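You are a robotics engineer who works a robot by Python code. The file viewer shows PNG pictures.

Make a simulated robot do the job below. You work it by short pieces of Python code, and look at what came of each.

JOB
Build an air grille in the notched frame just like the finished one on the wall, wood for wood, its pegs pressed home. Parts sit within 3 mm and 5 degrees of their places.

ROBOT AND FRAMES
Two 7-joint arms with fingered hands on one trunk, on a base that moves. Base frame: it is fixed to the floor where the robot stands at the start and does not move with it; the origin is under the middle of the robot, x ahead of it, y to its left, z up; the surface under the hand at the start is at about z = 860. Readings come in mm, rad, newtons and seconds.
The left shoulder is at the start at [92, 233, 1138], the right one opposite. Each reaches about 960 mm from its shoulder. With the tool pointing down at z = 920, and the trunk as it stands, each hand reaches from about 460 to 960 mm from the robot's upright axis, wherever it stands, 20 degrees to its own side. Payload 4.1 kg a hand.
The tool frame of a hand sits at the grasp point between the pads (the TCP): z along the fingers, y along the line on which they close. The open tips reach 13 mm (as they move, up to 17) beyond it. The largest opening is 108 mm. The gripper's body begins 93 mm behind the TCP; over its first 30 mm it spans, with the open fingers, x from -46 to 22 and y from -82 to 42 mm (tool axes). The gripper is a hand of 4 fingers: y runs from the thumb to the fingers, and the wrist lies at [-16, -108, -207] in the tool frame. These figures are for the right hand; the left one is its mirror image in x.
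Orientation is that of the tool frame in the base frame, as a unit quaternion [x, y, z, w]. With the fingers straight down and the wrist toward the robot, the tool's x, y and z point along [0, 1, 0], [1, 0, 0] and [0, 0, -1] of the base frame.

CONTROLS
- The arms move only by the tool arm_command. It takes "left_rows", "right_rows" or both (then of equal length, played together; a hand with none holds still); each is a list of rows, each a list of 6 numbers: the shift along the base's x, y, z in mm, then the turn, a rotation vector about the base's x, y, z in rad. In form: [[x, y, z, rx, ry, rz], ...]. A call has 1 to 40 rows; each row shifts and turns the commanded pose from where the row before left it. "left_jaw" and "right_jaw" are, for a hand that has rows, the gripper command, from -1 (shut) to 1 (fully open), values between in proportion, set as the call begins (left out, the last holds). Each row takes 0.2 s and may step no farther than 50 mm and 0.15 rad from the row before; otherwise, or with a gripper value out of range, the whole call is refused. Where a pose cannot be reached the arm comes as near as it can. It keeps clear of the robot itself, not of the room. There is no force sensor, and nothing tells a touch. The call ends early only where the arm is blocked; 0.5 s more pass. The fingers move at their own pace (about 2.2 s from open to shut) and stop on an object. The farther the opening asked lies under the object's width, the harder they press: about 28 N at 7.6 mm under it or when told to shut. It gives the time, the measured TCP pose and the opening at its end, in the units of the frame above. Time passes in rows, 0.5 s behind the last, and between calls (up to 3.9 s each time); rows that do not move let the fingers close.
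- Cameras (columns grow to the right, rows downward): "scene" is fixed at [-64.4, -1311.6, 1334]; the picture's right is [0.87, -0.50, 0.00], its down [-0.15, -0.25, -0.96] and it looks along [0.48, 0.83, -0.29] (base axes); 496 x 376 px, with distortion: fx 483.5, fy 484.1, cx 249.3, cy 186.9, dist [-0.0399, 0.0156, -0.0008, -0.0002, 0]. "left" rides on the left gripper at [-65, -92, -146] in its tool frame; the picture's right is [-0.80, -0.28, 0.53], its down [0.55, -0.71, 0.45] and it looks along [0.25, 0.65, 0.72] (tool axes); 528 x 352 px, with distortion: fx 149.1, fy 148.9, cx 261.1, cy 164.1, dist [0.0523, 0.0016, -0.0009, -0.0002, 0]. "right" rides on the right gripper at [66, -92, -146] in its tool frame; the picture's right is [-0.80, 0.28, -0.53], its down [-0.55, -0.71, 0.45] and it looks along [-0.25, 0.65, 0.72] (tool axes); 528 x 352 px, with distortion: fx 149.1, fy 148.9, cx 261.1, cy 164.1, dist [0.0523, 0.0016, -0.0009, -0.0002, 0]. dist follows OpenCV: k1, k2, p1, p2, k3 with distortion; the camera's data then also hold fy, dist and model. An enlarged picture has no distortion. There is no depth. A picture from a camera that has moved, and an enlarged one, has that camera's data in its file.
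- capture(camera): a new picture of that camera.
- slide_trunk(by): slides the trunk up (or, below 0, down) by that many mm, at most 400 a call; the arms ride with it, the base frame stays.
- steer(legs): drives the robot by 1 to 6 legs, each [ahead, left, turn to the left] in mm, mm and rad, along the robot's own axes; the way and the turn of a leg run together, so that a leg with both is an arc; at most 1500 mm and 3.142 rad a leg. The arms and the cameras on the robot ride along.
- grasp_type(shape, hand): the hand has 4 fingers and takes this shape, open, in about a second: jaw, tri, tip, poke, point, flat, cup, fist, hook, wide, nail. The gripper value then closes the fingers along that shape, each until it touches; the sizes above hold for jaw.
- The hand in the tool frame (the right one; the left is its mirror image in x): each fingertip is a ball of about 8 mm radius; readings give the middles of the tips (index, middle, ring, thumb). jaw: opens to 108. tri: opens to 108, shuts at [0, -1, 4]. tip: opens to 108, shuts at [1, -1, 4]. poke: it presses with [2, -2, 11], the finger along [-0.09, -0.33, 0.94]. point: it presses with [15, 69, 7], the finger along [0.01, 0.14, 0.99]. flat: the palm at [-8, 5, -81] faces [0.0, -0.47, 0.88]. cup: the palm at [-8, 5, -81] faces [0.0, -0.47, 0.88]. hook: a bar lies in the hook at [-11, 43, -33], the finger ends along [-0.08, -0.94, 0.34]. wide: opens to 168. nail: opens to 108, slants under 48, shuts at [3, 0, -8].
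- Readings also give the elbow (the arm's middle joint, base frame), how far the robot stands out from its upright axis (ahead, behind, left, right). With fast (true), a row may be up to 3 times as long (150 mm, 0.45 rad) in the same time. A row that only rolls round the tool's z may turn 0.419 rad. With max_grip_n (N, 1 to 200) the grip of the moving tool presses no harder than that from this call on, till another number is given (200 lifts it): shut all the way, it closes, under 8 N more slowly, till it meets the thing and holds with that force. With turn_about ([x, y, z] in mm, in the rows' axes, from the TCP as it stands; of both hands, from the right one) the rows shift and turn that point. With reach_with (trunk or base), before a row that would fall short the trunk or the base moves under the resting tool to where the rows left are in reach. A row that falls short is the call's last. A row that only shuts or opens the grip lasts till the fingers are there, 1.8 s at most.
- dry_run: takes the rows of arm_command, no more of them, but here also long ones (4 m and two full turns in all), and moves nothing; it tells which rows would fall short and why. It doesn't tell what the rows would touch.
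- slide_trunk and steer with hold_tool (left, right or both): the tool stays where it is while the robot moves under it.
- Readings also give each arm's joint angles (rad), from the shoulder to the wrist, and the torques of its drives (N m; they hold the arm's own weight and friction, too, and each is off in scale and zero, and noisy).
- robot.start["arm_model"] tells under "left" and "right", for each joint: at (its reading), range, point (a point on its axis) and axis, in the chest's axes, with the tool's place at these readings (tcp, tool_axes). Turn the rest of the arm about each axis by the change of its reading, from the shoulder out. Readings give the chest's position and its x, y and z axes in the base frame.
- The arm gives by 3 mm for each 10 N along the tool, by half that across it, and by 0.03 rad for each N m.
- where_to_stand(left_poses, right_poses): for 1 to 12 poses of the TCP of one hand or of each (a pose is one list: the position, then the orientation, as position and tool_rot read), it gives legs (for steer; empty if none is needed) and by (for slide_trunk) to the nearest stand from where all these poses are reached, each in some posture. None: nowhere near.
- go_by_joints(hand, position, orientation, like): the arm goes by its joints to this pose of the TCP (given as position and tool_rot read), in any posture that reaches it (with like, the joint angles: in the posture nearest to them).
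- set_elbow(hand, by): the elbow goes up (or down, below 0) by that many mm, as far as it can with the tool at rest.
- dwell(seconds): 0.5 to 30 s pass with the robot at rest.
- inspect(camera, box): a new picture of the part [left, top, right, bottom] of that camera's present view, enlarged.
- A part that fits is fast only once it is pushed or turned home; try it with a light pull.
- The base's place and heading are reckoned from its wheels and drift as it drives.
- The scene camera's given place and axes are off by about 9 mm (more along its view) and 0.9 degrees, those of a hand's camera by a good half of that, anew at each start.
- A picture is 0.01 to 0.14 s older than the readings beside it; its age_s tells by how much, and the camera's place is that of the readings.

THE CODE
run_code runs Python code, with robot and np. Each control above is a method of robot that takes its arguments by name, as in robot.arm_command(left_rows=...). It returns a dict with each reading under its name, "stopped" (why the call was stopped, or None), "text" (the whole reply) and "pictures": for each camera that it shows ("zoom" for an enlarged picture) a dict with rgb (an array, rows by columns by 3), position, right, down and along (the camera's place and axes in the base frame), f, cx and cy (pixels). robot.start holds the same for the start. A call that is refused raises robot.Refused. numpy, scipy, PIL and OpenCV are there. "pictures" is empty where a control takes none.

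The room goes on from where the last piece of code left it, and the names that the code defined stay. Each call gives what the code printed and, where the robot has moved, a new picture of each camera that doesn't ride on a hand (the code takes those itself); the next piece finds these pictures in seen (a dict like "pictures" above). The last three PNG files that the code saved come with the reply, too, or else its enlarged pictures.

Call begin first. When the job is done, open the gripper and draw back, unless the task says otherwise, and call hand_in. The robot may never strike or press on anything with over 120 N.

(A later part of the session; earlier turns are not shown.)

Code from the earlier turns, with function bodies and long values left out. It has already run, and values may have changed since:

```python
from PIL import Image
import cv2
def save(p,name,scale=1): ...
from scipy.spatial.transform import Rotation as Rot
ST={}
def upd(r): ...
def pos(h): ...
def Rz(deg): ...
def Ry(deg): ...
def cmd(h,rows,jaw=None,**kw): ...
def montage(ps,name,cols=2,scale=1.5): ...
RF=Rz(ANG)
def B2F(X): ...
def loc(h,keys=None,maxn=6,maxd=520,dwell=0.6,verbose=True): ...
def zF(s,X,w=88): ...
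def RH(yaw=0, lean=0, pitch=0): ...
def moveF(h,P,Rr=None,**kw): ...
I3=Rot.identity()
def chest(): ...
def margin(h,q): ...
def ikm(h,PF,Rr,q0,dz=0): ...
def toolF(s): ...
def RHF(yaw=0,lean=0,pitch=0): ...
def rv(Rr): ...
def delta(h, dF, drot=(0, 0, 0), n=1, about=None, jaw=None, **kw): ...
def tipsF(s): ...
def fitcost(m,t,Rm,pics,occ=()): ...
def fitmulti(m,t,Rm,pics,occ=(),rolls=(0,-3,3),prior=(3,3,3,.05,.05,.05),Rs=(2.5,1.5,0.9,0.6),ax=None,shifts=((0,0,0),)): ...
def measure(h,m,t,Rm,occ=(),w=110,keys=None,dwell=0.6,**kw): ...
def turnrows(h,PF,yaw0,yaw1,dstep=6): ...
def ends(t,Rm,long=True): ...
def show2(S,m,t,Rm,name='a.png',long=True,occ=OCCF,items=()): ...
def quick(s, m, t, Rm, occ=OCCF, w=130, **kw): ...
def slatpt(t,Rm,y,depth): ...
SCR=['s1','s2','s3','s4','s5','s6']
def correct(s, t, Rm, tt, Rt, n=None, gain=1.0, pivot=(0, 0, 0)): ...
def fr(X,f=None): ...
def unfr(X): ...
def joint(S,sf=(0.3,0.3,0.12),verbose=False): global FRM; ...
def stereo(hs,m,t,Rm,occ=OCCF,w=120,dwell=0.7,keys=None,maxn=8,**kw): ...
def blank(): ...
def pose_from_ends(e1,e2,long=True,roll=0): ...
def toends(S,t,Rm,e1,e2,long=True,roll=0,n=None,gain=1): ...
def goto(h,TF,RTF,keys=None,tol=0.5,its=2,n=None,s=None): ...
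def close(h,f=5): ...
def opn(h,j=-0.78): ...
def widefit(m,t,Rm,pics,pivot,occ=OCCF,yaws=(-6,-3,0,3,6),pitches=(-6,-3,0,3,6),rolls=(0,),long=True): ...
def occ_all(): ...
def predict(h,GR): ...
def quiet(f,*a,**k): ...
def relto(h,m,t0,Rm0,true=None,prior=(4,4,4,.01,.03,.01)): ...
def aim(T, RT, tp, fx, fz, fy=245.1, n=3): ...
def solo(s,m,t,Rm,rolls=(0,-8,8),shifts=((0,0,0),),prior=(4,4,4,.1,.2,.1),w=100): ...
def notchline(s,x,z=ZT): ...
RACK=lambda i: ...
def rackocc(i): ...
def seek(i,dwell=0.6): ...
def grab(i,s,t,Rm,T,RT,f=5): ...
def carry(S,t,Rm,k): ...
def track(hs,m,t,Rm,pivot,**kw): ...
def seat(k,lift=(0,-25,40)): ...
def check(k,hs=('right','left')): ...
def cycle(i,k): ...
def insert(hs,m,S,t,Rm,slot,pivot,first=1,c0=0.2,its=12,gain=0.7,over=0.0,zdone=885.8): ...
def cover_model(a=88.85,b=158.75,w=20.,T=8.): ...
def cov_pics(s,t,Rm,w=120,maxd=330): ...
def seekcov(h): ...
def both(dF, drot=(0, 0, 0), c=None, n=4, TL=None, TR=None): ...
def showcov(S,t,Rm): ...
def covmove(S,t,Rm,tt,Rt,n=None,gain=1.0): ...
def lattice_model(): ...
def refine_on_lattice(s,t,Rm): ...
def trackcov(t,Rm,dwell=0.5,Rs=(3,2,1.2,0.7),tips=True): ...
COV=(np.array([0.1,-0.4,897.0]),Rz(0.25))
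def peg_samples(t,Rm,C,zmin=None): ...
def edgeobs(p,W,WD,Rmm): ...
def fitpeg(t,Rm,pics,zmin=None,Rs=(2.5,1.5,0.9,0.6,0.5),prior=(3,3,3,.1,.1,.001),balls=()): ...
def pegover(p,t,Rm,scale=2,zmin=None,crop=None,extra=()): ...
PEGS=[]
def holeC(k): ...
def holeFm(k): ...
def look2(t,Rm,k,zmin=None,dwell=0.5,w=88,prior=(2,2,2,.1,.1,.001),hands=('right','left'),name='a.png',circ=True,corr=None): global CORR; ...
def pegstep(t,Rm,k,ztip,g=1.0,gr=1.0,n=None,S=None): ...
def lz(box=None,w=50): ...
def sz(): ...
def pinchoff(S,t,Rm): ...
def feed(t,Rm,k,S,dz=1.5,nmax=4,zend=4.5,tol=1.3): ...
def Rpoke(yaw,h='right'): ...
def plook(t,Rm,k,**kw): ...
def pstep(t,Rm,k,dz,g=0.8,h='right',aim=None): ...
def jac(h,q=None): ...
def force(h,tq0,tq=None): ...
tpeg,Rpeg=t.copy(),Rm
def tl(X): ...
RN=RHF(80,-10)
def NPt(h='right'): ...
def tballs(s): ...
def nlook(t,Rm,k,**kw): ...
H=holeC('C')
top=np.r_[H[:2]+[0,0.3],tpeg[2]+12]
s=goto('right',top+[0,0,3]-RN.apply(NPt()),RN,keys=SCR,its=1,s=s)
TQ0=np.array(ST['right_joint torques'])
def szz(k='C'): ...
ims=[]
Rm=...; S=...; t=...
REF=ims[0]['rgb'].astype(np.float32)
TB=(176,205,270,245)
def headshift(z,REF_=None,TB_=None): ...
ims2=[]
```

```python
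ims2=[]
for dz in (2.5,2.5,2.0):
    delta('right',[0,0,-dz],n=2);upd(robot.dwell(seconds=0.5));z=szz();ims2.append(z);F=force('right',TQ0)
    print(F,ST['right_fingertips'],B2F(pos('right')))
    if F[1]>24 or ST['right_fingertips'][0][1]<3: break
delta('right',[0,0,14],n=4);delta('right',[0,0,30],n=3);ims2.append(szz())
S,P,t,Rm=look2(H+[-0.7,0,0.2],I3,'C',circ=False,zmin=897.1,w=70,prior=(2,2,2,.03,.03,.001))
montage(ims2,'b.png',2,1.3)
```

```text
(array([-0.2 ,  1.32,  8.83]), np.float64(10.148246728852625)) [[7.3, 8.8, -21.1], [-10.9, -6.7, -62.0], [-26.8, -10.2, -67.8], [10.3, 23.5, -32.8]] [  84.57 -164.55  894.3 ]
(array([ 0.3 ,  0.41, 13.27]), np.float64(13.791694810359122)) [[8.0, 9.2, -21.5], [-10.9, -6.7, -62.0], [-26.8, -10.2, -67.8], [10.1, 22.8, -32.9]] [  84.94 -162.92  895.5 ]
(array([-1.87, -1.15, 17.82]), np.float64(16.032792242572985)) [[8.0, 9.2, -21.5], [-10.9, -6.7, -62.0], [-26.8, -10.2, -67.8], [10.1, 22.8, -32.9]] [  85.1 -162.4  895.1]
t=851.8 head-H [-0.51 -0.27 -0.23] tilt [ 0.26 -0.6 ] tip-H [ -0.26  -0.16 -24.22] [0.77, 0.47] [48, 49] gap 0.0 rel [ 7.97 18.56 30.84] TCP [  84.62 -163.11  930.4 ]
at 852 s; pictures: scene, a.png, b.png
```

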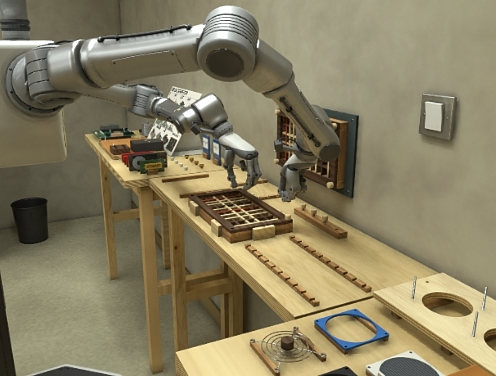

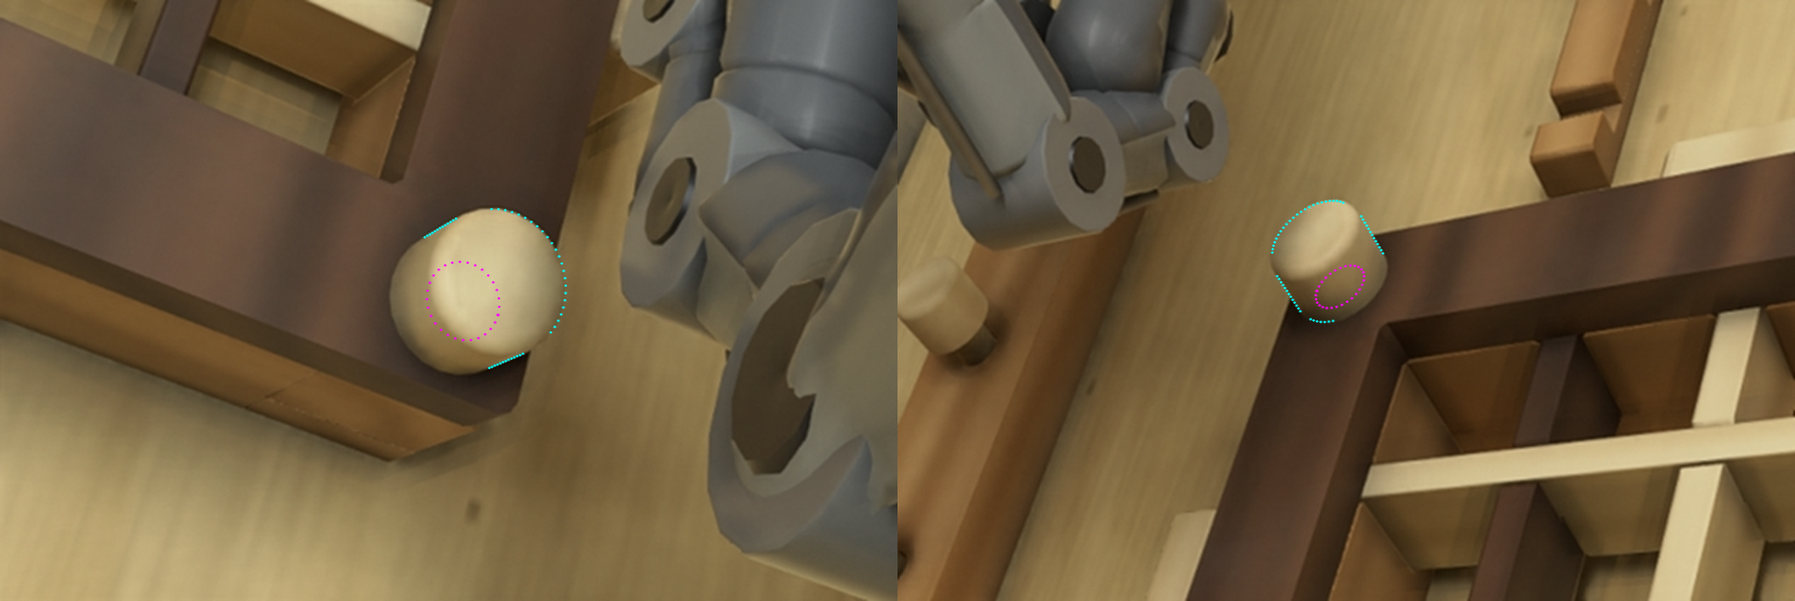

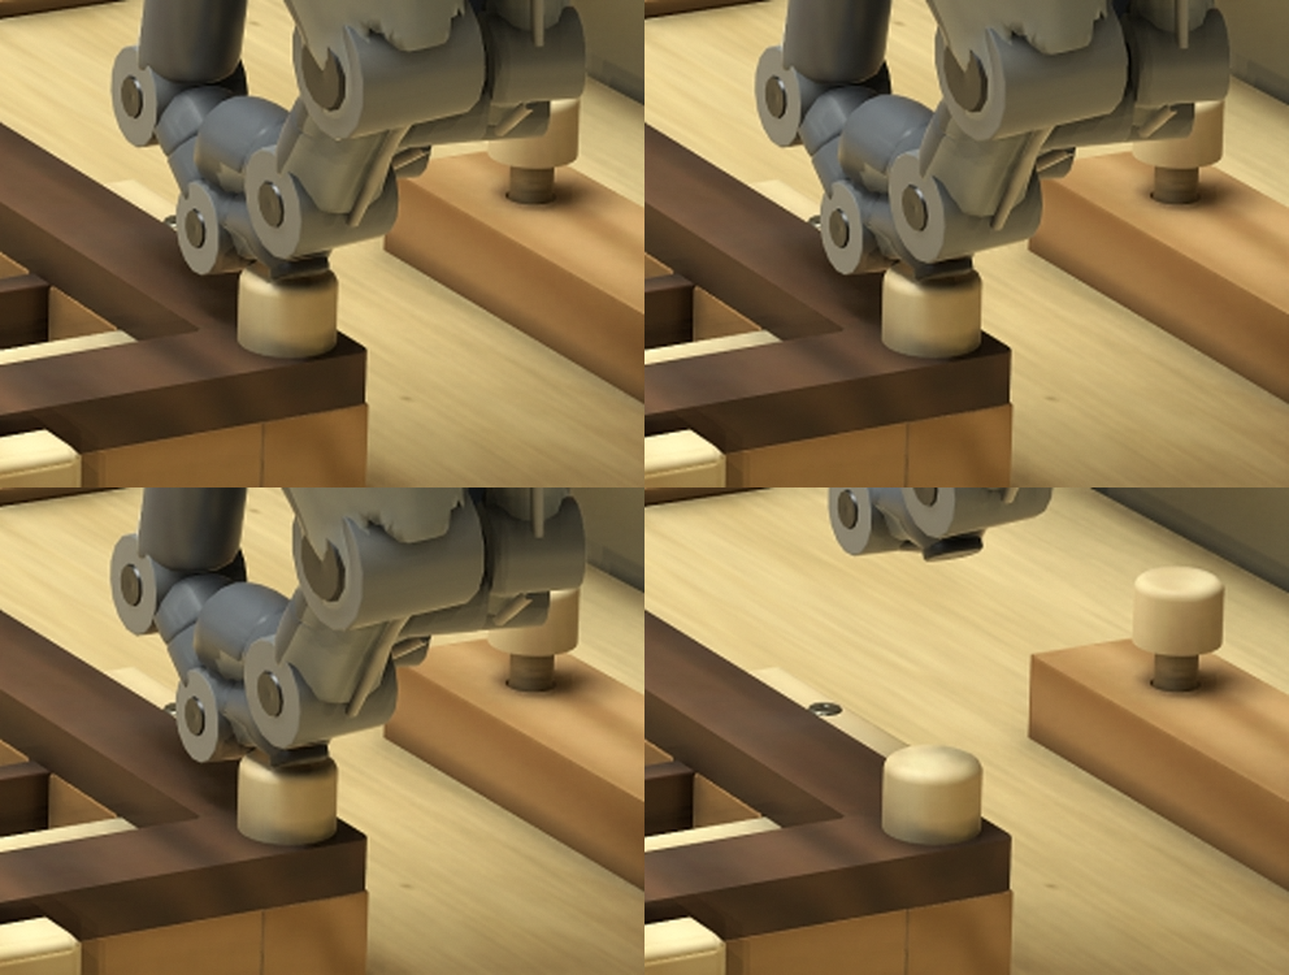

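```python
delta('right',[-10,0,30],n=2)
S,tc,Rc=trackcov(COV[0].copy(),COV[1],tips=False)
upd(robot.grasp_type(shape='jaw',hand='right'));upd(robot.grasp_type(shape='tip',hand='right'));cmd('right',[[0]*6]*2,jaw=-0.58,max_grip_n=10);cmd('right',[[0]*6]*3);print(ST['right_fingertips'])
RP2=Ry(-32)*RHF(90)
for X in([181,-170,897],[181,-115,897],[181,-60,897],[79,149,930],[-79,149,930],[-79,-149,930]):
    q,e,el=ikm('right',X,RF*RP2,np.array(ST['right_joint angles']));print(X,q.round(2),round(e,2),el[3],round(margin('right',q),2))
moveF('right',[100,-170,955],RF*RP2,step=15,rstep=0.1)
moveF('right',[155,-170,930],RF*RP2,step=15)
S=[loc(h,dwell=0.5,verbose=False,keys=SCR) for h in ('right','left')];T,RT=toolF(S[0])
P=[zF(s_,PEGS[2]+[0,0,4],70) for s_ in S]
t,Rm,sc,n=fitpeg(PEGS[2].copy(),I3,P,zmin=880,prior=(2,2,1,.02,.02,.001),balls=tballs(S[0]));print(t,rv(Rm),sc,n,T)
montage([pegover(p_,t,Rm,2,880) for p_ in P],'a.png',2,0.85)
save(zF(S[1],[185,-150,960],130),'b.png',2)
```

```text
t=853.2 cover [  0.39  -0.08 897.02] [-0.04 -0.02  0.2 ] 0.6 ['s3s4s5s1', 's5s6s4s1s2s3'] cam corr [array([-0.35, -0.55,  0.26]), array([-0.2 , -0.58,  0.34])]
[[0.1, 18.3, 3.9], [-10.2, -3.0, -49.9], [-27.5, -8.1, -60.3], [-1.0, -19.6, 2.8]]
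[181, -170, 897] [ 0.97  1.19 -1.45  1.24 -0.5   0.55  0.94] 0.0 [-210.43 -379.77 1201.75] 1.11
[181, -115, 897] [ 1.05  1.14 -1.54  1.32 -0.53  0.44  1.03] 0.02 [-190.7  -363.33 1209.26] 1.02
[181, -60, 897] [ 1.11  1.08 -1.57  1.34 -0.66  0.37  1.21] 0.01 [-170.42 -341.94 1208.45] 1.0
[79, 149, 930] [ 1.54  0.84 -2.05  1.87 -0.   -0.33  0.97] 0.01 [ -98.08 -231.46 1297.21] 0.51
[-79, 149, 930] [ 0.52  0.61 -0.62  2.19 -2.41  1.26  2.58] 0.03 [-243.42 -260.4   987.15] 0.32
[-79, -149, 930] [ 0.59  1.69 -1.3   2.14 -0.8   0.12  1.15] 0.01 [-369.82 -464.21 1288.52] 0.37
right at [ 637.4 -362.   955. ] err [ 0.36 -0.83  0.  ] rot err deg [-0.37  0.08  0.1 ] gap 22.1
right at [ 691.5 -363.7  930.7] err [-0.36  1.9   0.7 ] rot err deg [ 0.23  0.02 -0.33] gap 22.1
[ 181.38 -169.72  886.41] [-0.04 -0.22 -0.  ] [0.58, 0.57] [56, 62] [ 156.01 -166.82  929.6 ]
at 862 s; pictures: scene, a.png, b.png
```

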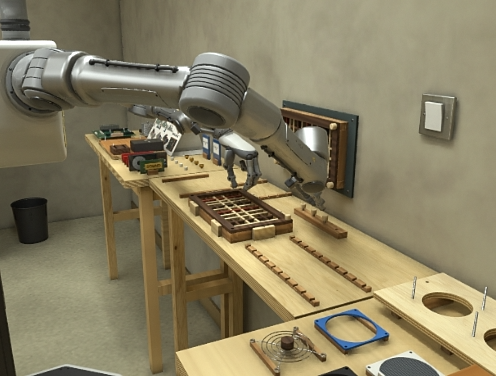

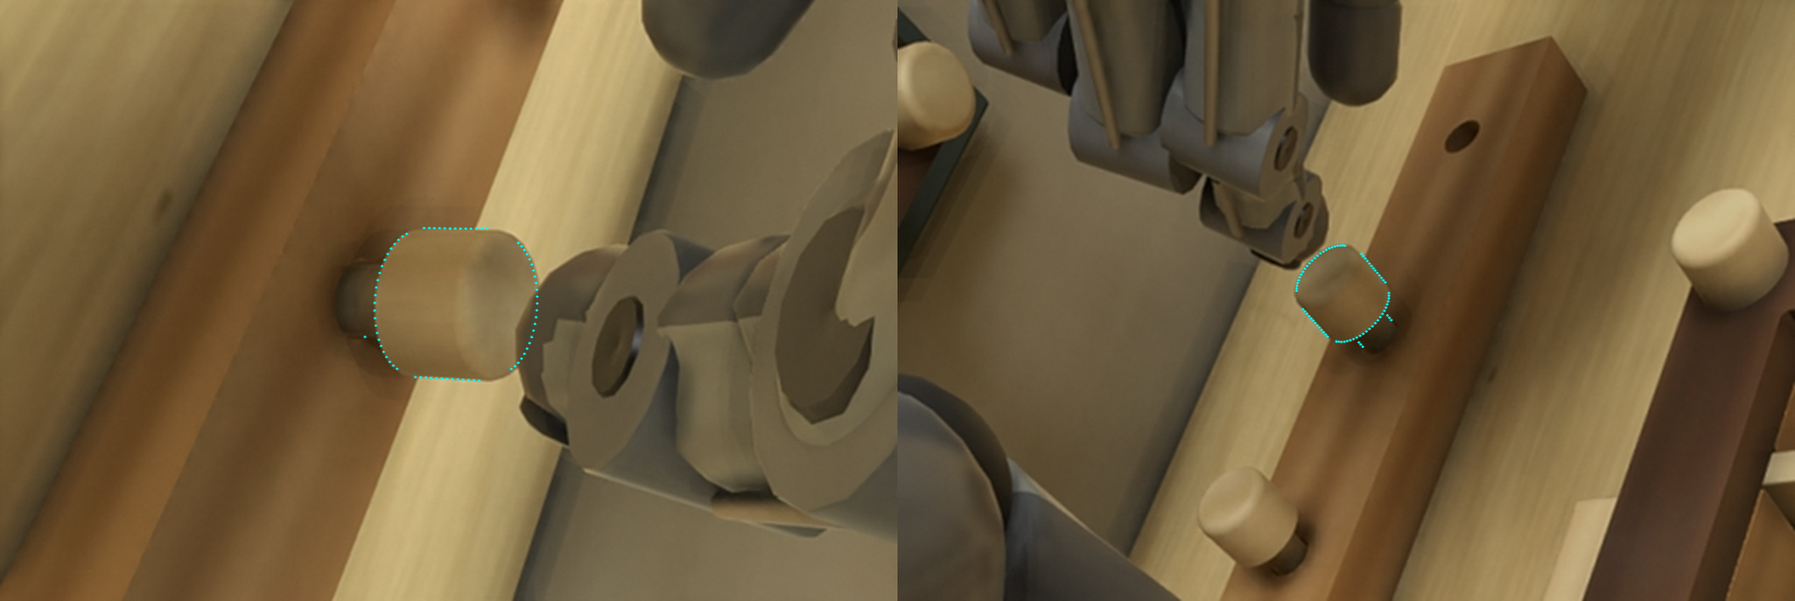

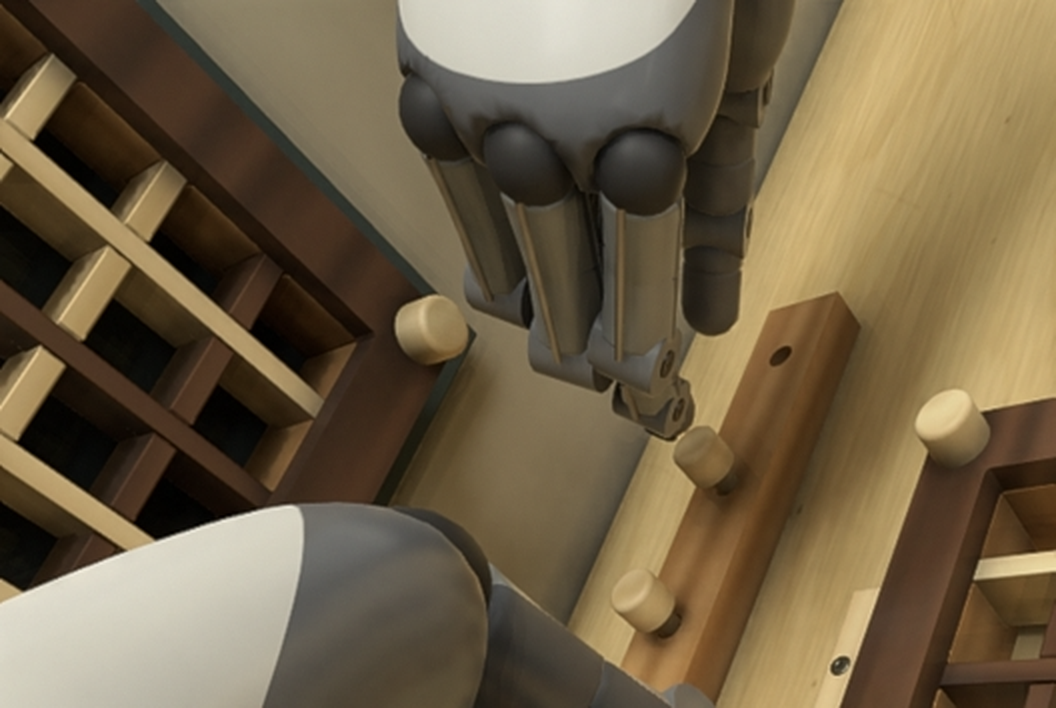

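```python
PM=np.array([0.45,0.0,4.2])
def pickapproach(pg,s=None):
    TG=pg+[0,0,6.8]-RP2.apply(PM)
    s=goto('right',TG+[-3,0,16],RP2,keys=SCR,its=1,s=s)
    s=goto('right',TG,RP2,keys=SCR,its=1,s=s)
    for i in range(4):
        p=zF(s,pg+[0,0,4],70);T,RT=toolF(s)
        t,Rm,sc,n=fitpeg(pg.copy(),I3,[p],zmin=880,prior=(2,2,0.03,.005,.005,.001),balls=tballs(s))
        e=(0.65*t+0.35*pg)+[0,0,6.8]-(T+RT.apply(PM));print('peg seen',t,sc,n,'pinch err',e,''.join(s['obs']))
        if abs(e[0])<0.35 and abs(e[1])<0.9 and abs(e[2])<1.0 or i==3: break
        delta('right',e*[0.75,0.5,0.6]);s=loc('right',keys=SCR,verbose=False)
    sl=loc('left',keys=SCR,verbose=False,dwell=0);pl=zF(sl,pg+[0,0,8],60)
    montage([pegover(p,t,Rm,2,880,extra=[tipsF(s)[[0,3]]]),pegover(pl,pg,I3,2,880,extra=[tipsF(s)[[0,3]]])],'a.png',2,0.85)
    return s,t
pg=t.copy();s,t=pickapproach(pg,S[0])
```

```text
goto right [ 176.37 -171.26  914.14] err [-0.17 -1.54  1.13] [-0.29 -0.1   0.13] s2s1 elbow z 1242.6
  goto right [ 180.13 -170.66  897.78] err [ 0.59 -0.94  0.77] [ 0.25 -0.26  0.18] s2s1 elbow z 1225.8
peg seen [ 182.63 -169.59  886.42] [0.61] [58] pinch err [ 0.21  1.   -0.78] s2s1
peg seen [ 182.38 -169.66  886.41] [0.63] [56] pinch err [ 0.16 -0.07 -0.15] s2s1
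at 867 s; pictures: scene, a.png
```

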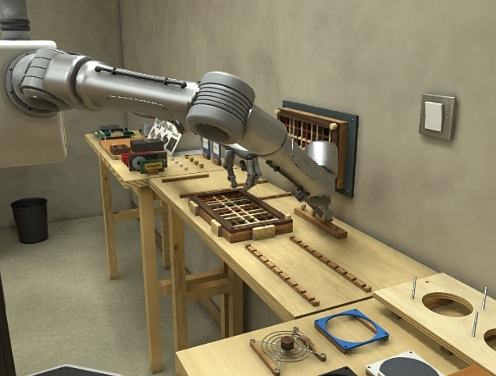

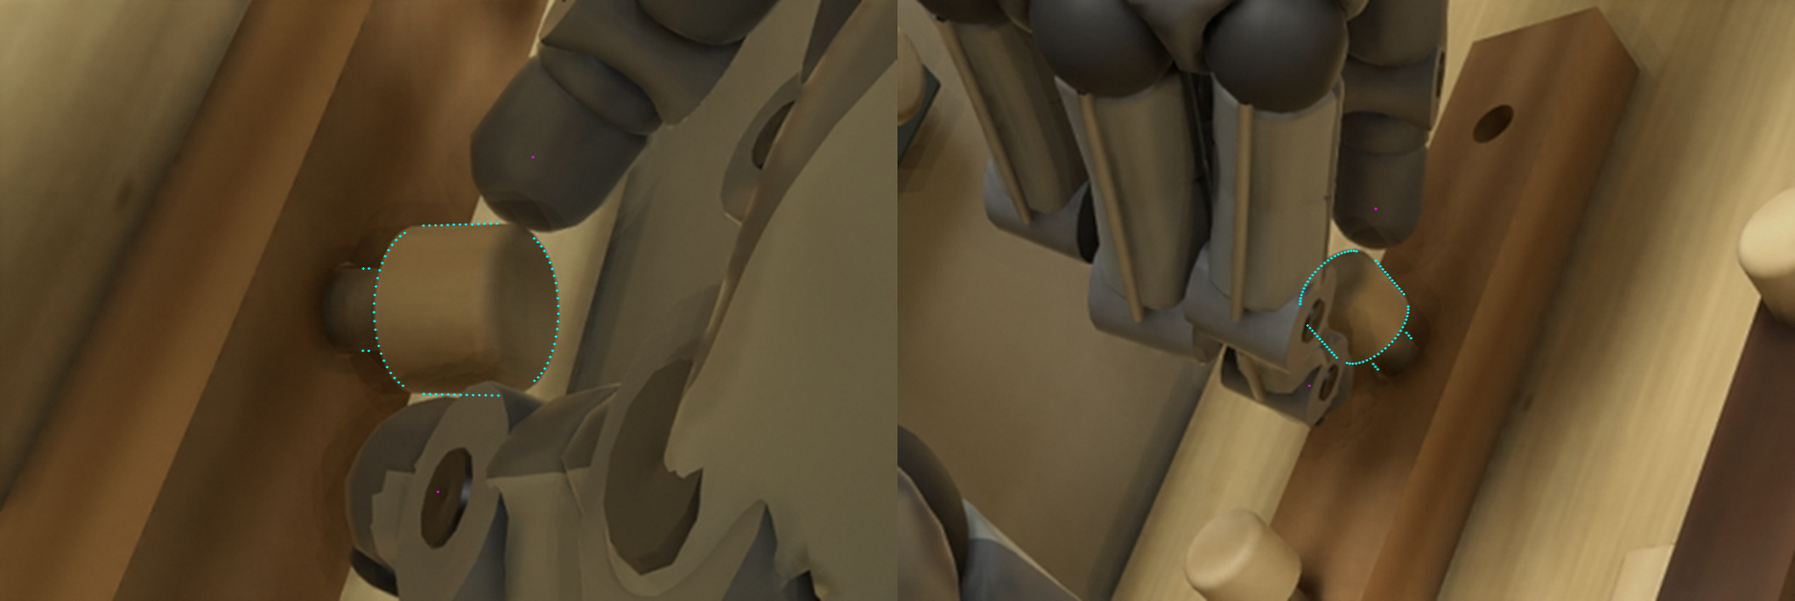

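```python
def pickup(t,s):
    close('right',4)
    s=loc('right',keys=SCR,verbose=False,dwell=0.5);T,RT=toolF(s);p=zF(s,t+[0,0,4],70)
    t,Rm,sc,n=fitpeg(t.copy(),I3,[p],zmin=880,prior=(2,2,0.03,.01,.01,.001),balls=tballs(s));rel=RT.inv().apply(t-T);Rrel=RT.inv()
    print('gripped',t,'tips-peg',(tipsF(s)[[0,3]]-t).ravel());im0=pegover(p,t,Rm,2,880)
    delta('right',[0,0,20],n=6)
    s=loc('right',keys=SCR,verbose=False,dwell=0.3);T,RT=toolF(s);t0=T+RT.apply(rel);p=zF(s,t0+[0,0,-6],70)
    t,Rm,sc,n=fitpeg(t0,I3,[p],zmin=879,prior=(1,1,.3,.05,.05,.001),balls=tballs(s));print('lifted',t,rv(Rm),sc,n,ST['right_finger_gap'])
    montage([im0,pegover(p,t,Rm,2,879)],'a.png',2,0.85)
    return t,Rm,rel,Rrel
t,Rm,rel,Rrel=pickup(t,s)
if t[2]>904.5:
    delta('right',[-6,0,5],n=2);delta('right',[-25,0,22],n=3)
for k in 'ABD':
    for yaw in(-30,0,20,40,60):
        q,e,el=ikm('right',holeC(k)+[0,0,33],RF*Rz(yaw)*RP2,np.array(ST['right_joint angles']));print(k,yaw,q.round(2),round(e,2),el[3],round(margin('right',q),2))
```

```text
closed 11.4 [[0.9, 12.8, 4.7], [-8.8, -2.6, -58.0], [-26.9, -7.6, -66.2], [0.6, -14.1, 3.2]]
gripped [ 182.04 -170.3   886.42] tips-peg [ -0.26  13.65   6.33  -0.71 -13.26   7.63]
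Traceback (most recent call last):
  File "code136", line 11, in <module>
    t,Rm,rel,Rrel=pickup(t,s)
                  ~~~~~~^^^^^
  File "code136", line 7, in pickup
    s=loc('right',keys=SCR,verbose=False,dwell=0.3);T,RT=toolF(s);t0=T+RT.apply(rel);p=zF(s,t0+[0,0,-6],70)
  File "code13", line 22, in loc
    if dwell: upd(robot.dwell(seconds=dwell))
                  ~~~~~~~~~~~^^^^^^^^^^^^^^^
Refused: 0.3 is not a number from 0.5 to 30
at 871 s; pictures: scene, 6185_zoom.png, 6186_zoom.png, 6187_zoom.png
```

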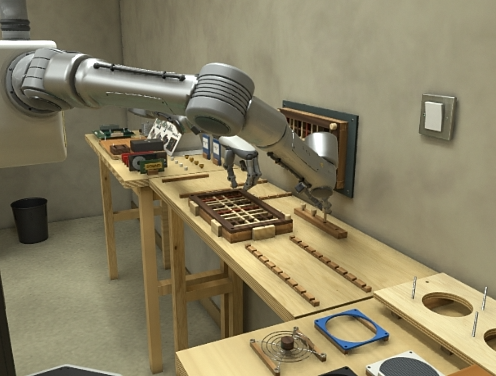

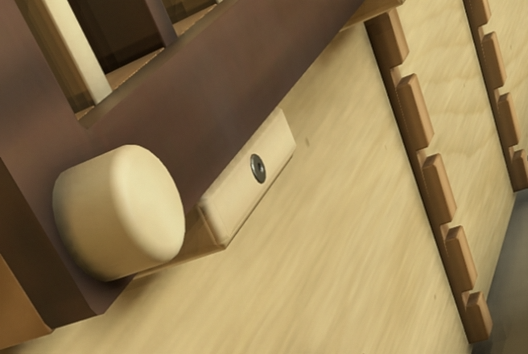

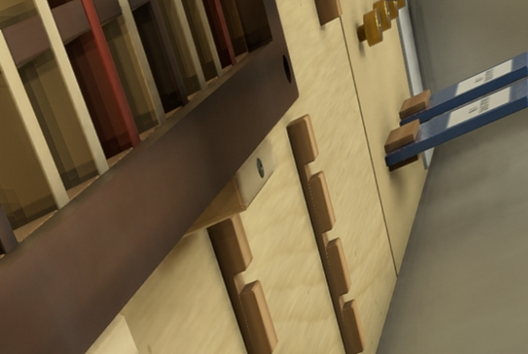

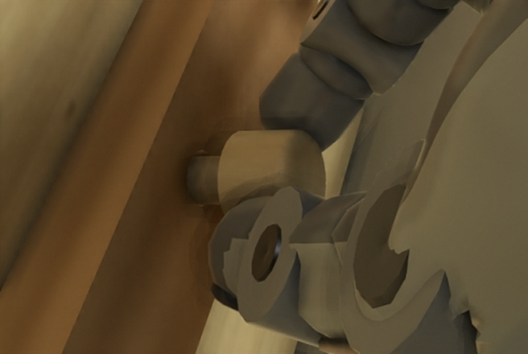

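```python
def pickup(t,s):
    close('right',4)
    s=loc('right',keys=SCR,verbose=False,dwell=0.5);T,RT=toolF(s);p=zF(s,t+[0,0,4],70)
    t,Rm,sc,n=fitpeg(t.copy(),I3,[p],zmin=880,prior=(2,2,0.03,.01,.01,.001),balls=tballs(s));rel=RT.inv().apply(t-T);Rrel=RT.inv()
    print('gripped',t,'tips-peg',(tipsF(s)[[0,3]]-t).ravel());im0=pegover(p,t,Rm,2,880)
    delta('right',[0,0,20],n=6)
    s=loc('right',keys=SCR,verbose=False,dwell=0.5);T,RT=toolF(s);t0=T+RT.apply(rel);p=zF(s,t0+[0,0,-6],70)
    t,Rm,sc,n=fitpeg(t0,I3,[p],zmin=879,prior=(1,1,.3,.05,.05,.001),balls=tballs(s));print('lifted',t,rv(Rm),sc,n,ST['right_finger_gap'])
    montage([im0,pegover(p,t,Rm,2,879)],'a.png',2,0.85)
    return t,Rm,rel,Rrel
s=loc('right',keys=SCR,verbose=False,dwell=0.5);T,RT=toolF(s)
rel=np.array([0.75,-0.65,3.95])+RP2.inv().apply([0.48,-0.2,-7.0]);Rrel=RP2.inv()
t0=T+RT.apply(rel);p=zF(s,t0+[0,0,-6],70)
t,Rm,sc,n=fitpeg(t0,I3,[p],zmin=879,prior=(1,1,.3,.05,.05,.001),balls=tballs(s));print('lifted',t0,t,rv(Rm),sc,n,ST['right_finger_gap'])
Image.fromarray(pegover(p,t,Rm,2,879)).save('a.png')
if t[2]>904.5:
    delta('right',[-6,0,5],n=2);delta('right',[-25,0,22],n=3)
for k in 'ABD':
    for yaw in(-30,0,20,40,60):
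        q,e,el=ikm('right',holeC(k)+[0,0,33],RF*Rz(yaw)*RP2,np.array(ST['right_joint angles']));print(k,yaw,q.round(2),round(e,2),el[3],round(margin('right',q),2))
```

```text
lifted [ 181.75 -170.94  906.03] [ 181.83 -171.14  906.02] [-1.13  0.07 -0.  ] [0.56] [98] 10.9
A -30 [ 1.22  0.74 -1.61  1.99  0.31 -1.08  0.79] 0.01 [-104.44 -226.21 1185.99] 0.52
A 0 [ 0.89  0.74 -0.9   1.68 -2.08  0.85  2.45] 0.03 [-153.33 -262.89 1099.63] 0.56
A 20 [ 1.34  0.88 -1.71  1.57 -0.92  0.31  1.5 ] 0.01 [-111.41 -260.79 1243.21] 0.85
A 40 [ 1.25  0.84 -1.58  1.41 -0.7   0.67  0.99] 0.0 [-112.63 -255.43 1209.78] 0.99
A 60 [ 1.25  0.74 -1.54  1.19 -0.64  1.05  0.67] 0.0 [-100.31 -221.67 1197.51] 0.96
B -30 [ 1.09  0.68 -1.67  2.38  0.12 -1.52  0.91] 0.02 [-119.65 -221.98 1130.92] 0.13
B 0 [ 0.46  0.54 -0.55  2.19 -2.43  1.31  2.49] 0.05 [-262.92 -245.51  964.07] 0.32
B 20 [ 0.76  0.85 -0.92  2.06 -1.99  0.86  2.29] 0.02 [-194.94 -311.76 1086.06] 0.46
B 40 [ 1.26  0.99 -1.67  1.93 -1.13  0.38  1.47] 0.01 [-136.24 -302.07 1233.89] 0.59
B 60 [ 1.18  0.93 -1.55  1.79 -0.9   0.73  0.99] 0.0 [-134.53 -293.24 1205.27] 0.73
D -30 [ 0.83  1.63 -1.69  2.43 -0.27 -0.65  0.93] 0.02 [-341.64 -456.73 1283.84] 0.08
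D 0 [ 0.62  1.69 -1.35  2.15 -0.75  0.11  1.1 ] 0.01 [-368.51 -463.85 1290.41] 0.37
D 20 [ 0.65  1.66 -1.33  2.03 -0.54  0.46  0.67] 0.0 [-358.86 -461.92 1283.18] 0.49
D 40 [ 0.77  1.59 -1.39  1.86 -0.58  0.81  0.49] 0.0 [-329.95 -453.4  1272.34] 0.65
D 60 [ 0.9   1.49 -1.46  1.7  -0.65  1.13  0.33] 0.0 [-291.85 -437.81 1260.55] 0.81
at 873 s; pictures: scene, a.png
```

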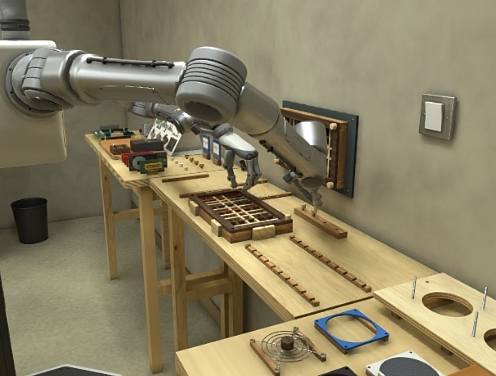

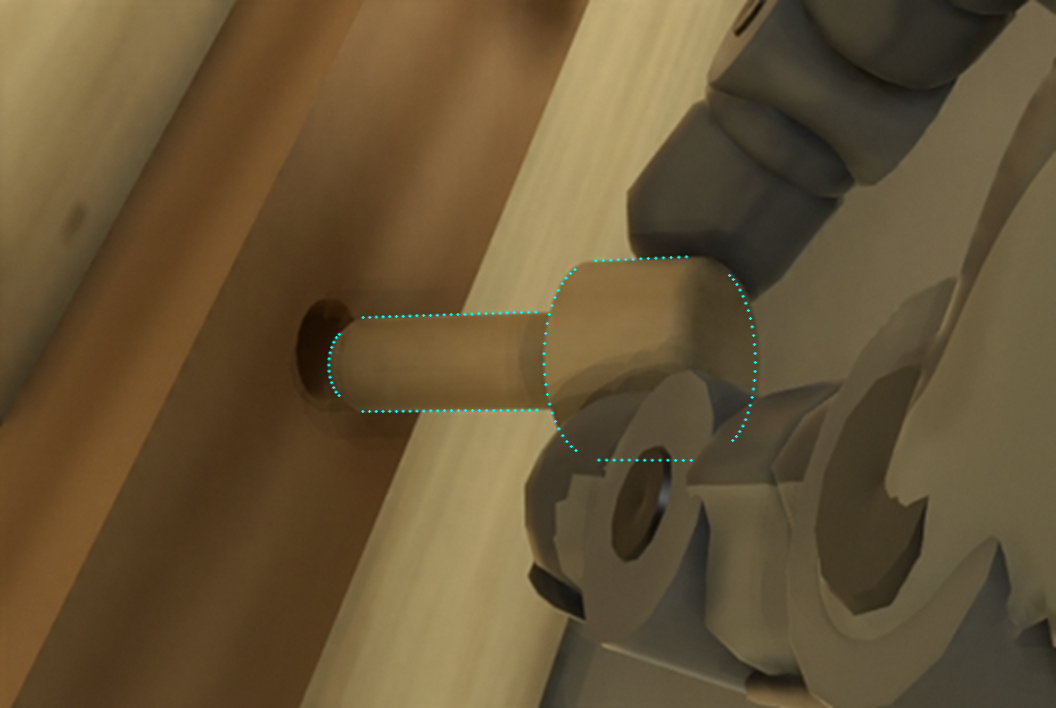

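```python
rel=RT.inv().apply(t-T);Rrel=RT.inv()*Rm
for X,yaw in(([-190,-10,945],-28),([-170,10,945],-33)):
    q,e,el=ikm('left',X,RH(yaw),np.array(ST['left_joint angles']));print(X,q.round(2),round(e,2),el[3],round(margin('left',q),2))
moveF('left',[-40,40,975],RH(-45),step=30)
moveF('left',[-175,5,950],RH(-32),step=30)
def carry(k,yaw,via=()):
    R_=Rz(yaw)*RP2;H=holeC(k)
    for v in via: moveF('right',v[0],RF*Rz(v[1])*RP2,step=18,rstep=0.08)
    moveF('right',H+[0,0,24+20]-R_.apply(rel),RF*R_,step=18,rstep=0.08)
    s=loc('right',keys=SCR,verbose=False,dwell=0.5);T,RT=toolF(s)
    return T+RT.apply(rel),RT*Rrel
t,Rm=carry('D',20,via=[([110,-165,965],0)])
S,P,t,Rm=look2(t,Rm,'D');print(pinchoff(S,t,Rm).ravel(),ST['right_joint angles'],ST['right_elbow'],ST['left_elbow'])
```

```text
[-190, -10, 945] [ 1.41  0.18 -1.68  2.25  0.55 -1.57  1.88] 0.01 [-116.96  353.92 1186.32] 0.27
[-170, 10, 945] [ 1.32  0.27 -1.63  2.26  0.5  -1.51  1.68] 0.01 [-122.79  397.85 1161.98] 0.25
left at [ 515.4 -139.7  975.4] err [1.01 0.89 0.4 ] rot err deg [ 0.04 -0.11 -0.04] gap 22.1
left at [ 373.9 -164.   948.5] err [-3.11  0.62 -1.5 ] rot err deg [-0.15  0.05  0.1 ] gap 22.1
right at [ 649.3 -357.2  965.3] err [ 1.89 -0.21  0.3 ] rot err deg [-0.05 -0.08  0.19] gap 10.1
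right at [ 458.7 -327.   953.1] err [-0.23 -1.1   1.34] rot err deg [-0.03  0.14 -0.32] gap 11.1
   hole off [-0.38  0.61] 4.35 1.0
   hole off [-0.33 -0.13] 4.25 1.0
t=880.7 head-H [ 1.15 -0.16 45.34] tilt [-1.53  0.18] tip-H [ 1.18 -0.8  21.35] [0.65, 0.67] [94, 83] gap 11.3 rel [ 3.97 -2.06  9.44] TCP [ -79.11 -148.23  952.47]
[  0.2   14.     6.03  -0.24 -12.93   6.73] [0.913, 1.731, -1.6, 2.098, -0.447, 0.438, 0.623] [151.4, -610.2, 1316.2] [426.3, 218.6, 1076.4]
at 881 s; pictures: scene, a.png
```

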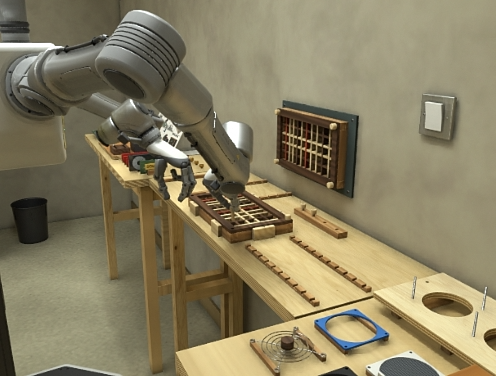

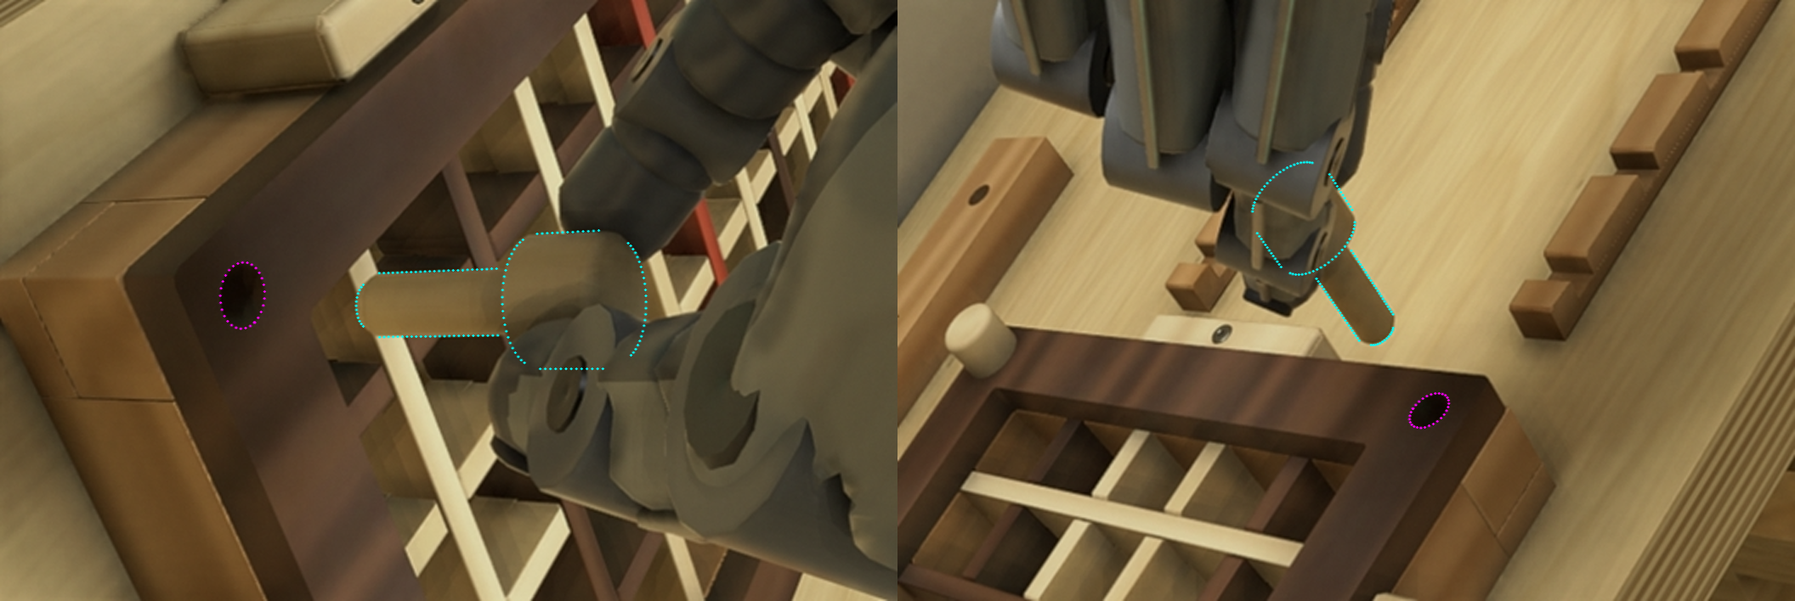

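```python
def pegstep(t,Rm,k,ztip,g=1.0,gr=1.0,n=None,S=None):
    H=holeC(k);tip=t+Rm.apply([0,0,-24]);e=np.r_[(H-tip)[:2]*g,H[2]+ztip-tip[2]];er=np.degrees(np.cross(Rm.apply([0,0,1]),[0,0,1]))*gr
    T,RT=toolF(S[0])
    delta('right',e,er,n=n or int(max(1,np.ceil(np.linalg.norm(e)/4))),about=tip-T)
    Rn=Rot.from_rotvec(np.radians(er))*Rm
    return tip+e+Rn.apply([0,0,24]),Rn
def enter(t,Rm,k,S):
    H=holeC(k)
    t,Rm=pegstep(t,Rm,k,10,S=S,gr=0.8);S,P,t,Rm=look2(t,Rm,k)
    t,Rm=pegstep(t,Rm,k,2.5,g=0.7,gr=0.5,S=S);S,P,t,Rm=look2(t,Rm,k,circ=False)
    for i in range(4):
        e=(t+Rm.apply([0,0,-24])-H)
        if np.linalg.norm(e[:2])<0.55: break
        t,Rm=pegstep(t,Rm,k,max(1.2,e[2]-0.5),g=0.45,gr=0,S=S);S,P,t,Rm=look2(t,Rm,k,circ=False)
    e=(t+Rm.apply([0,0,-24])-H)
    if np.linalg.norm(e[:2])<0.8:
        t,Rm=pegstep(t,Rm,k,-2.2,g=0.3,gr=0,S=S,n=2);S,P,t,Rm=look2(t,Rm,k,circ=False,zmin=897.8)
    print(pinchoff(S,t,Rm).ravel())
    return S,t,Rm
S,t,Rm=enter(t,Rm,'D',S)
```

```text
hole off [-0.45  0.59] 4.34 0.99
   hole off [-0.17 -0.18] 4.24 0.99
t=882.4 head-H [-1.11  1.27 33.15] tilt [-0.25  0.05] tip-H [-1.11  1.17  9.15] [0.69, 0.6] [94, 78] gap 9.8 rel [ 3.8  -1.79  9.99] TCP [ -81.73 -147.36  940.66]
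t=883.8 head-H [-0.3  -0.38 27.69] tilt [-1.17 -0.  ] tip-H [-0.22 -0.86  3.69] [0.72, 0.59] [94, 76] gap 10.6 rel [ 3.76 -1.81  9.86] TCP [ -80.91 -148.99  935.06]
t=885.0 head-H [-0.22 -0.08 26.45] tilt [-1.26  0.05] tip-H [-0.15 -0.6   2.46] [0.72, 0.57] [94, 75] gap 10.6 rel [ 3.67 -1.78  9.89] TCP [ -80.91 -148.75  933.81]
t=886.2 head-H [-0.24 -0.03 26.51] tilt [-1.31  0.08] tip-H [-0.18 -0.58  2.52] [0.72, 0.58] [94, 76] gap 10.6 rel [ 3.67 -1.77  9.92] TCP [ -80.94 -148.71  933.89]
t=887.4 head-H [ 0.42  0.31 25.34] tilt [-0.94 -0.  ] tip-H [ 0.49 -0.08  1.34] [0.7, 0.57] [95, 76] gap 10.6 rel [ 3.77 -1.83  9.98] TCP [ -80.23 -148.3   932.82]
t=888.8 head-H [ 0.4   0.66 21.09] tilt [-1.99  0.79] tip-H [ 0.21 -0.21 -2.89] [0.69, 0.52] [73, 56] gap 11.1 rel [ 3.8  -1.79 10.32] TCP [ -80.39 -148.04  928.88]
[ -0.48  13.57   6.94  -0.96 -13.37   7.11]
at 889 s; pictures: scene, a.png
```

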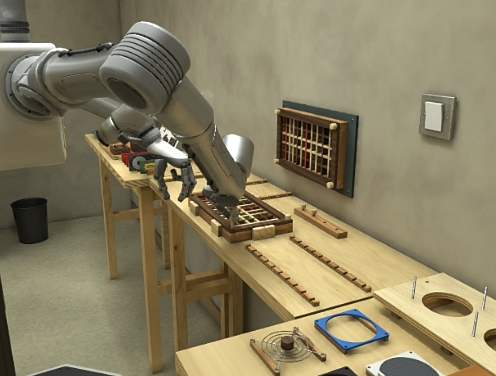

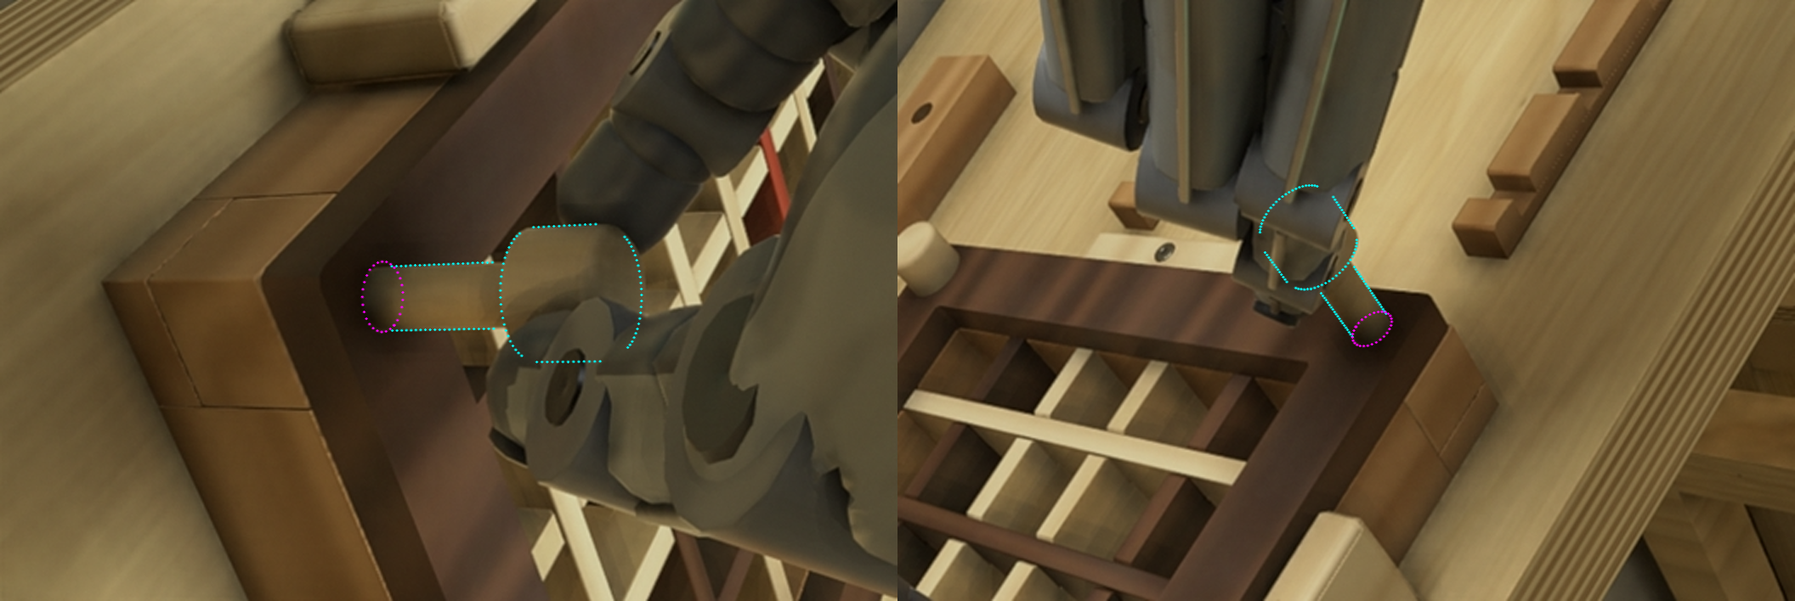

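```python
def feed(t,Rm,k,S,dz=1.8,nmax=6,zend=7.5,tol=1.3):
    H=holeC(k);T,RT=toolF(S[0]);d0=T[2]-t[2];x0=pinchoff(S,t,Rm).mean(0)[0]
    for i in range(nmax):
        z0=t[2];d=min(dz,t[2]-H[2]-zend)
        if d<0.7: break
        e=np.r_[np.clip((H-t)[:2]*0.4,-.4,.4),-d];delta('right',e,n=2)
        S,P,t,Rm=look2(t+e,Rm,k,circ=False,zmin=897.8,w=70,dwell=0.5,prior=(1.5,1.5,1.5,.07,.07,.001));po=pinchoff(S,t,Rm);T,RT=toolF(S[0]);slip=d0-(T[2]-t[2])
        tilt=np.degrees(np.arccos(Rm.apply([0,0,1])[2]));print('     pinch',po.ravel(),'slip',round(slip,2),'tilt',round(tilt,1))
        if abs(po.mean(0)[0])>1.6 or slip>tol or tilt>5: print('stop');break
    return S,t,Rm
S,t,Rm=feed(t,Rm,'D',S,nmax=5)
```

```text
t=890.2 head-H [ 0.1   0.28 18.65] tilt [-1.22  0.99] tip-H [-0.22 -0.29 -5.34] [0.66, 0.52] [66, 48] gap 9.6 rel [ 3.71 -1.64 10.65] TCP [ -80.88 -148.65  926.67]
     pinch [ -0.74  13.51   6.97  -1.23 -13.42   7.52] slip -0.23 tilt 1.6
t=891.6 head-H [ 0.49 -0.14 17.77] tilt [-1.69  0.8 ] tip-H [ 0.28 -0.89 -6.22] [0.69, 0.53] [65, 47] gap 10.9 rel [ 3.8  -1.76 10.33] TCP [ -80.3  -148.87  925.56]
     pinch [ -0.47  13.58   6.88  -0.96 -13.36   7.19] slip -0.01 tilt 1.9
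t=893.0 head-H [ 0.57  0.28 16.44] tilt [-1.06  1.77] tip-H [-0.09 -0.28 -7.55] [0.69, 0.52] [61, 44] gap 10.5 rel [ 3.82 -1.57 10.15] TCP [ -80.05 -148.59  924.09]
     pinch [ -0.45  13.48   6.54  -0.95 -13.45   7.22] slip 0.13 tilt 2.1
t=894.4 head-H [-0.08 -0.14 15.79] tilt [-0.62  0.26] tip-H [-0.14 -0.41 -8.21] [0.67, 0.52] [58, 38] gap 10.1 rel [ 3.41 -1.59 10.11] TCP [ -81.01 -149.1   923.19]
     pinch [ -0.6   13.53   6.26  -1.08 -13.4    7.02] slip 0.39 tilt 0.7
t=895.9 head-H [-0.24  0.58 15.54] tilt [-1.94 -0.06] tip-H [-0.08 -0.21 -8.45] [0.63, 0.5] [48, 37] gap 9.0 rel [ 1.37 -1.58  8.36] TCP [ -81.93 -148.62  920.37]
     pinch [ -1.97  15.1    3.72  -1.49 -12.25   4.18] slip 2.95 tilt 1.9
stop
at 896 s; pictures: scene, a.png
```

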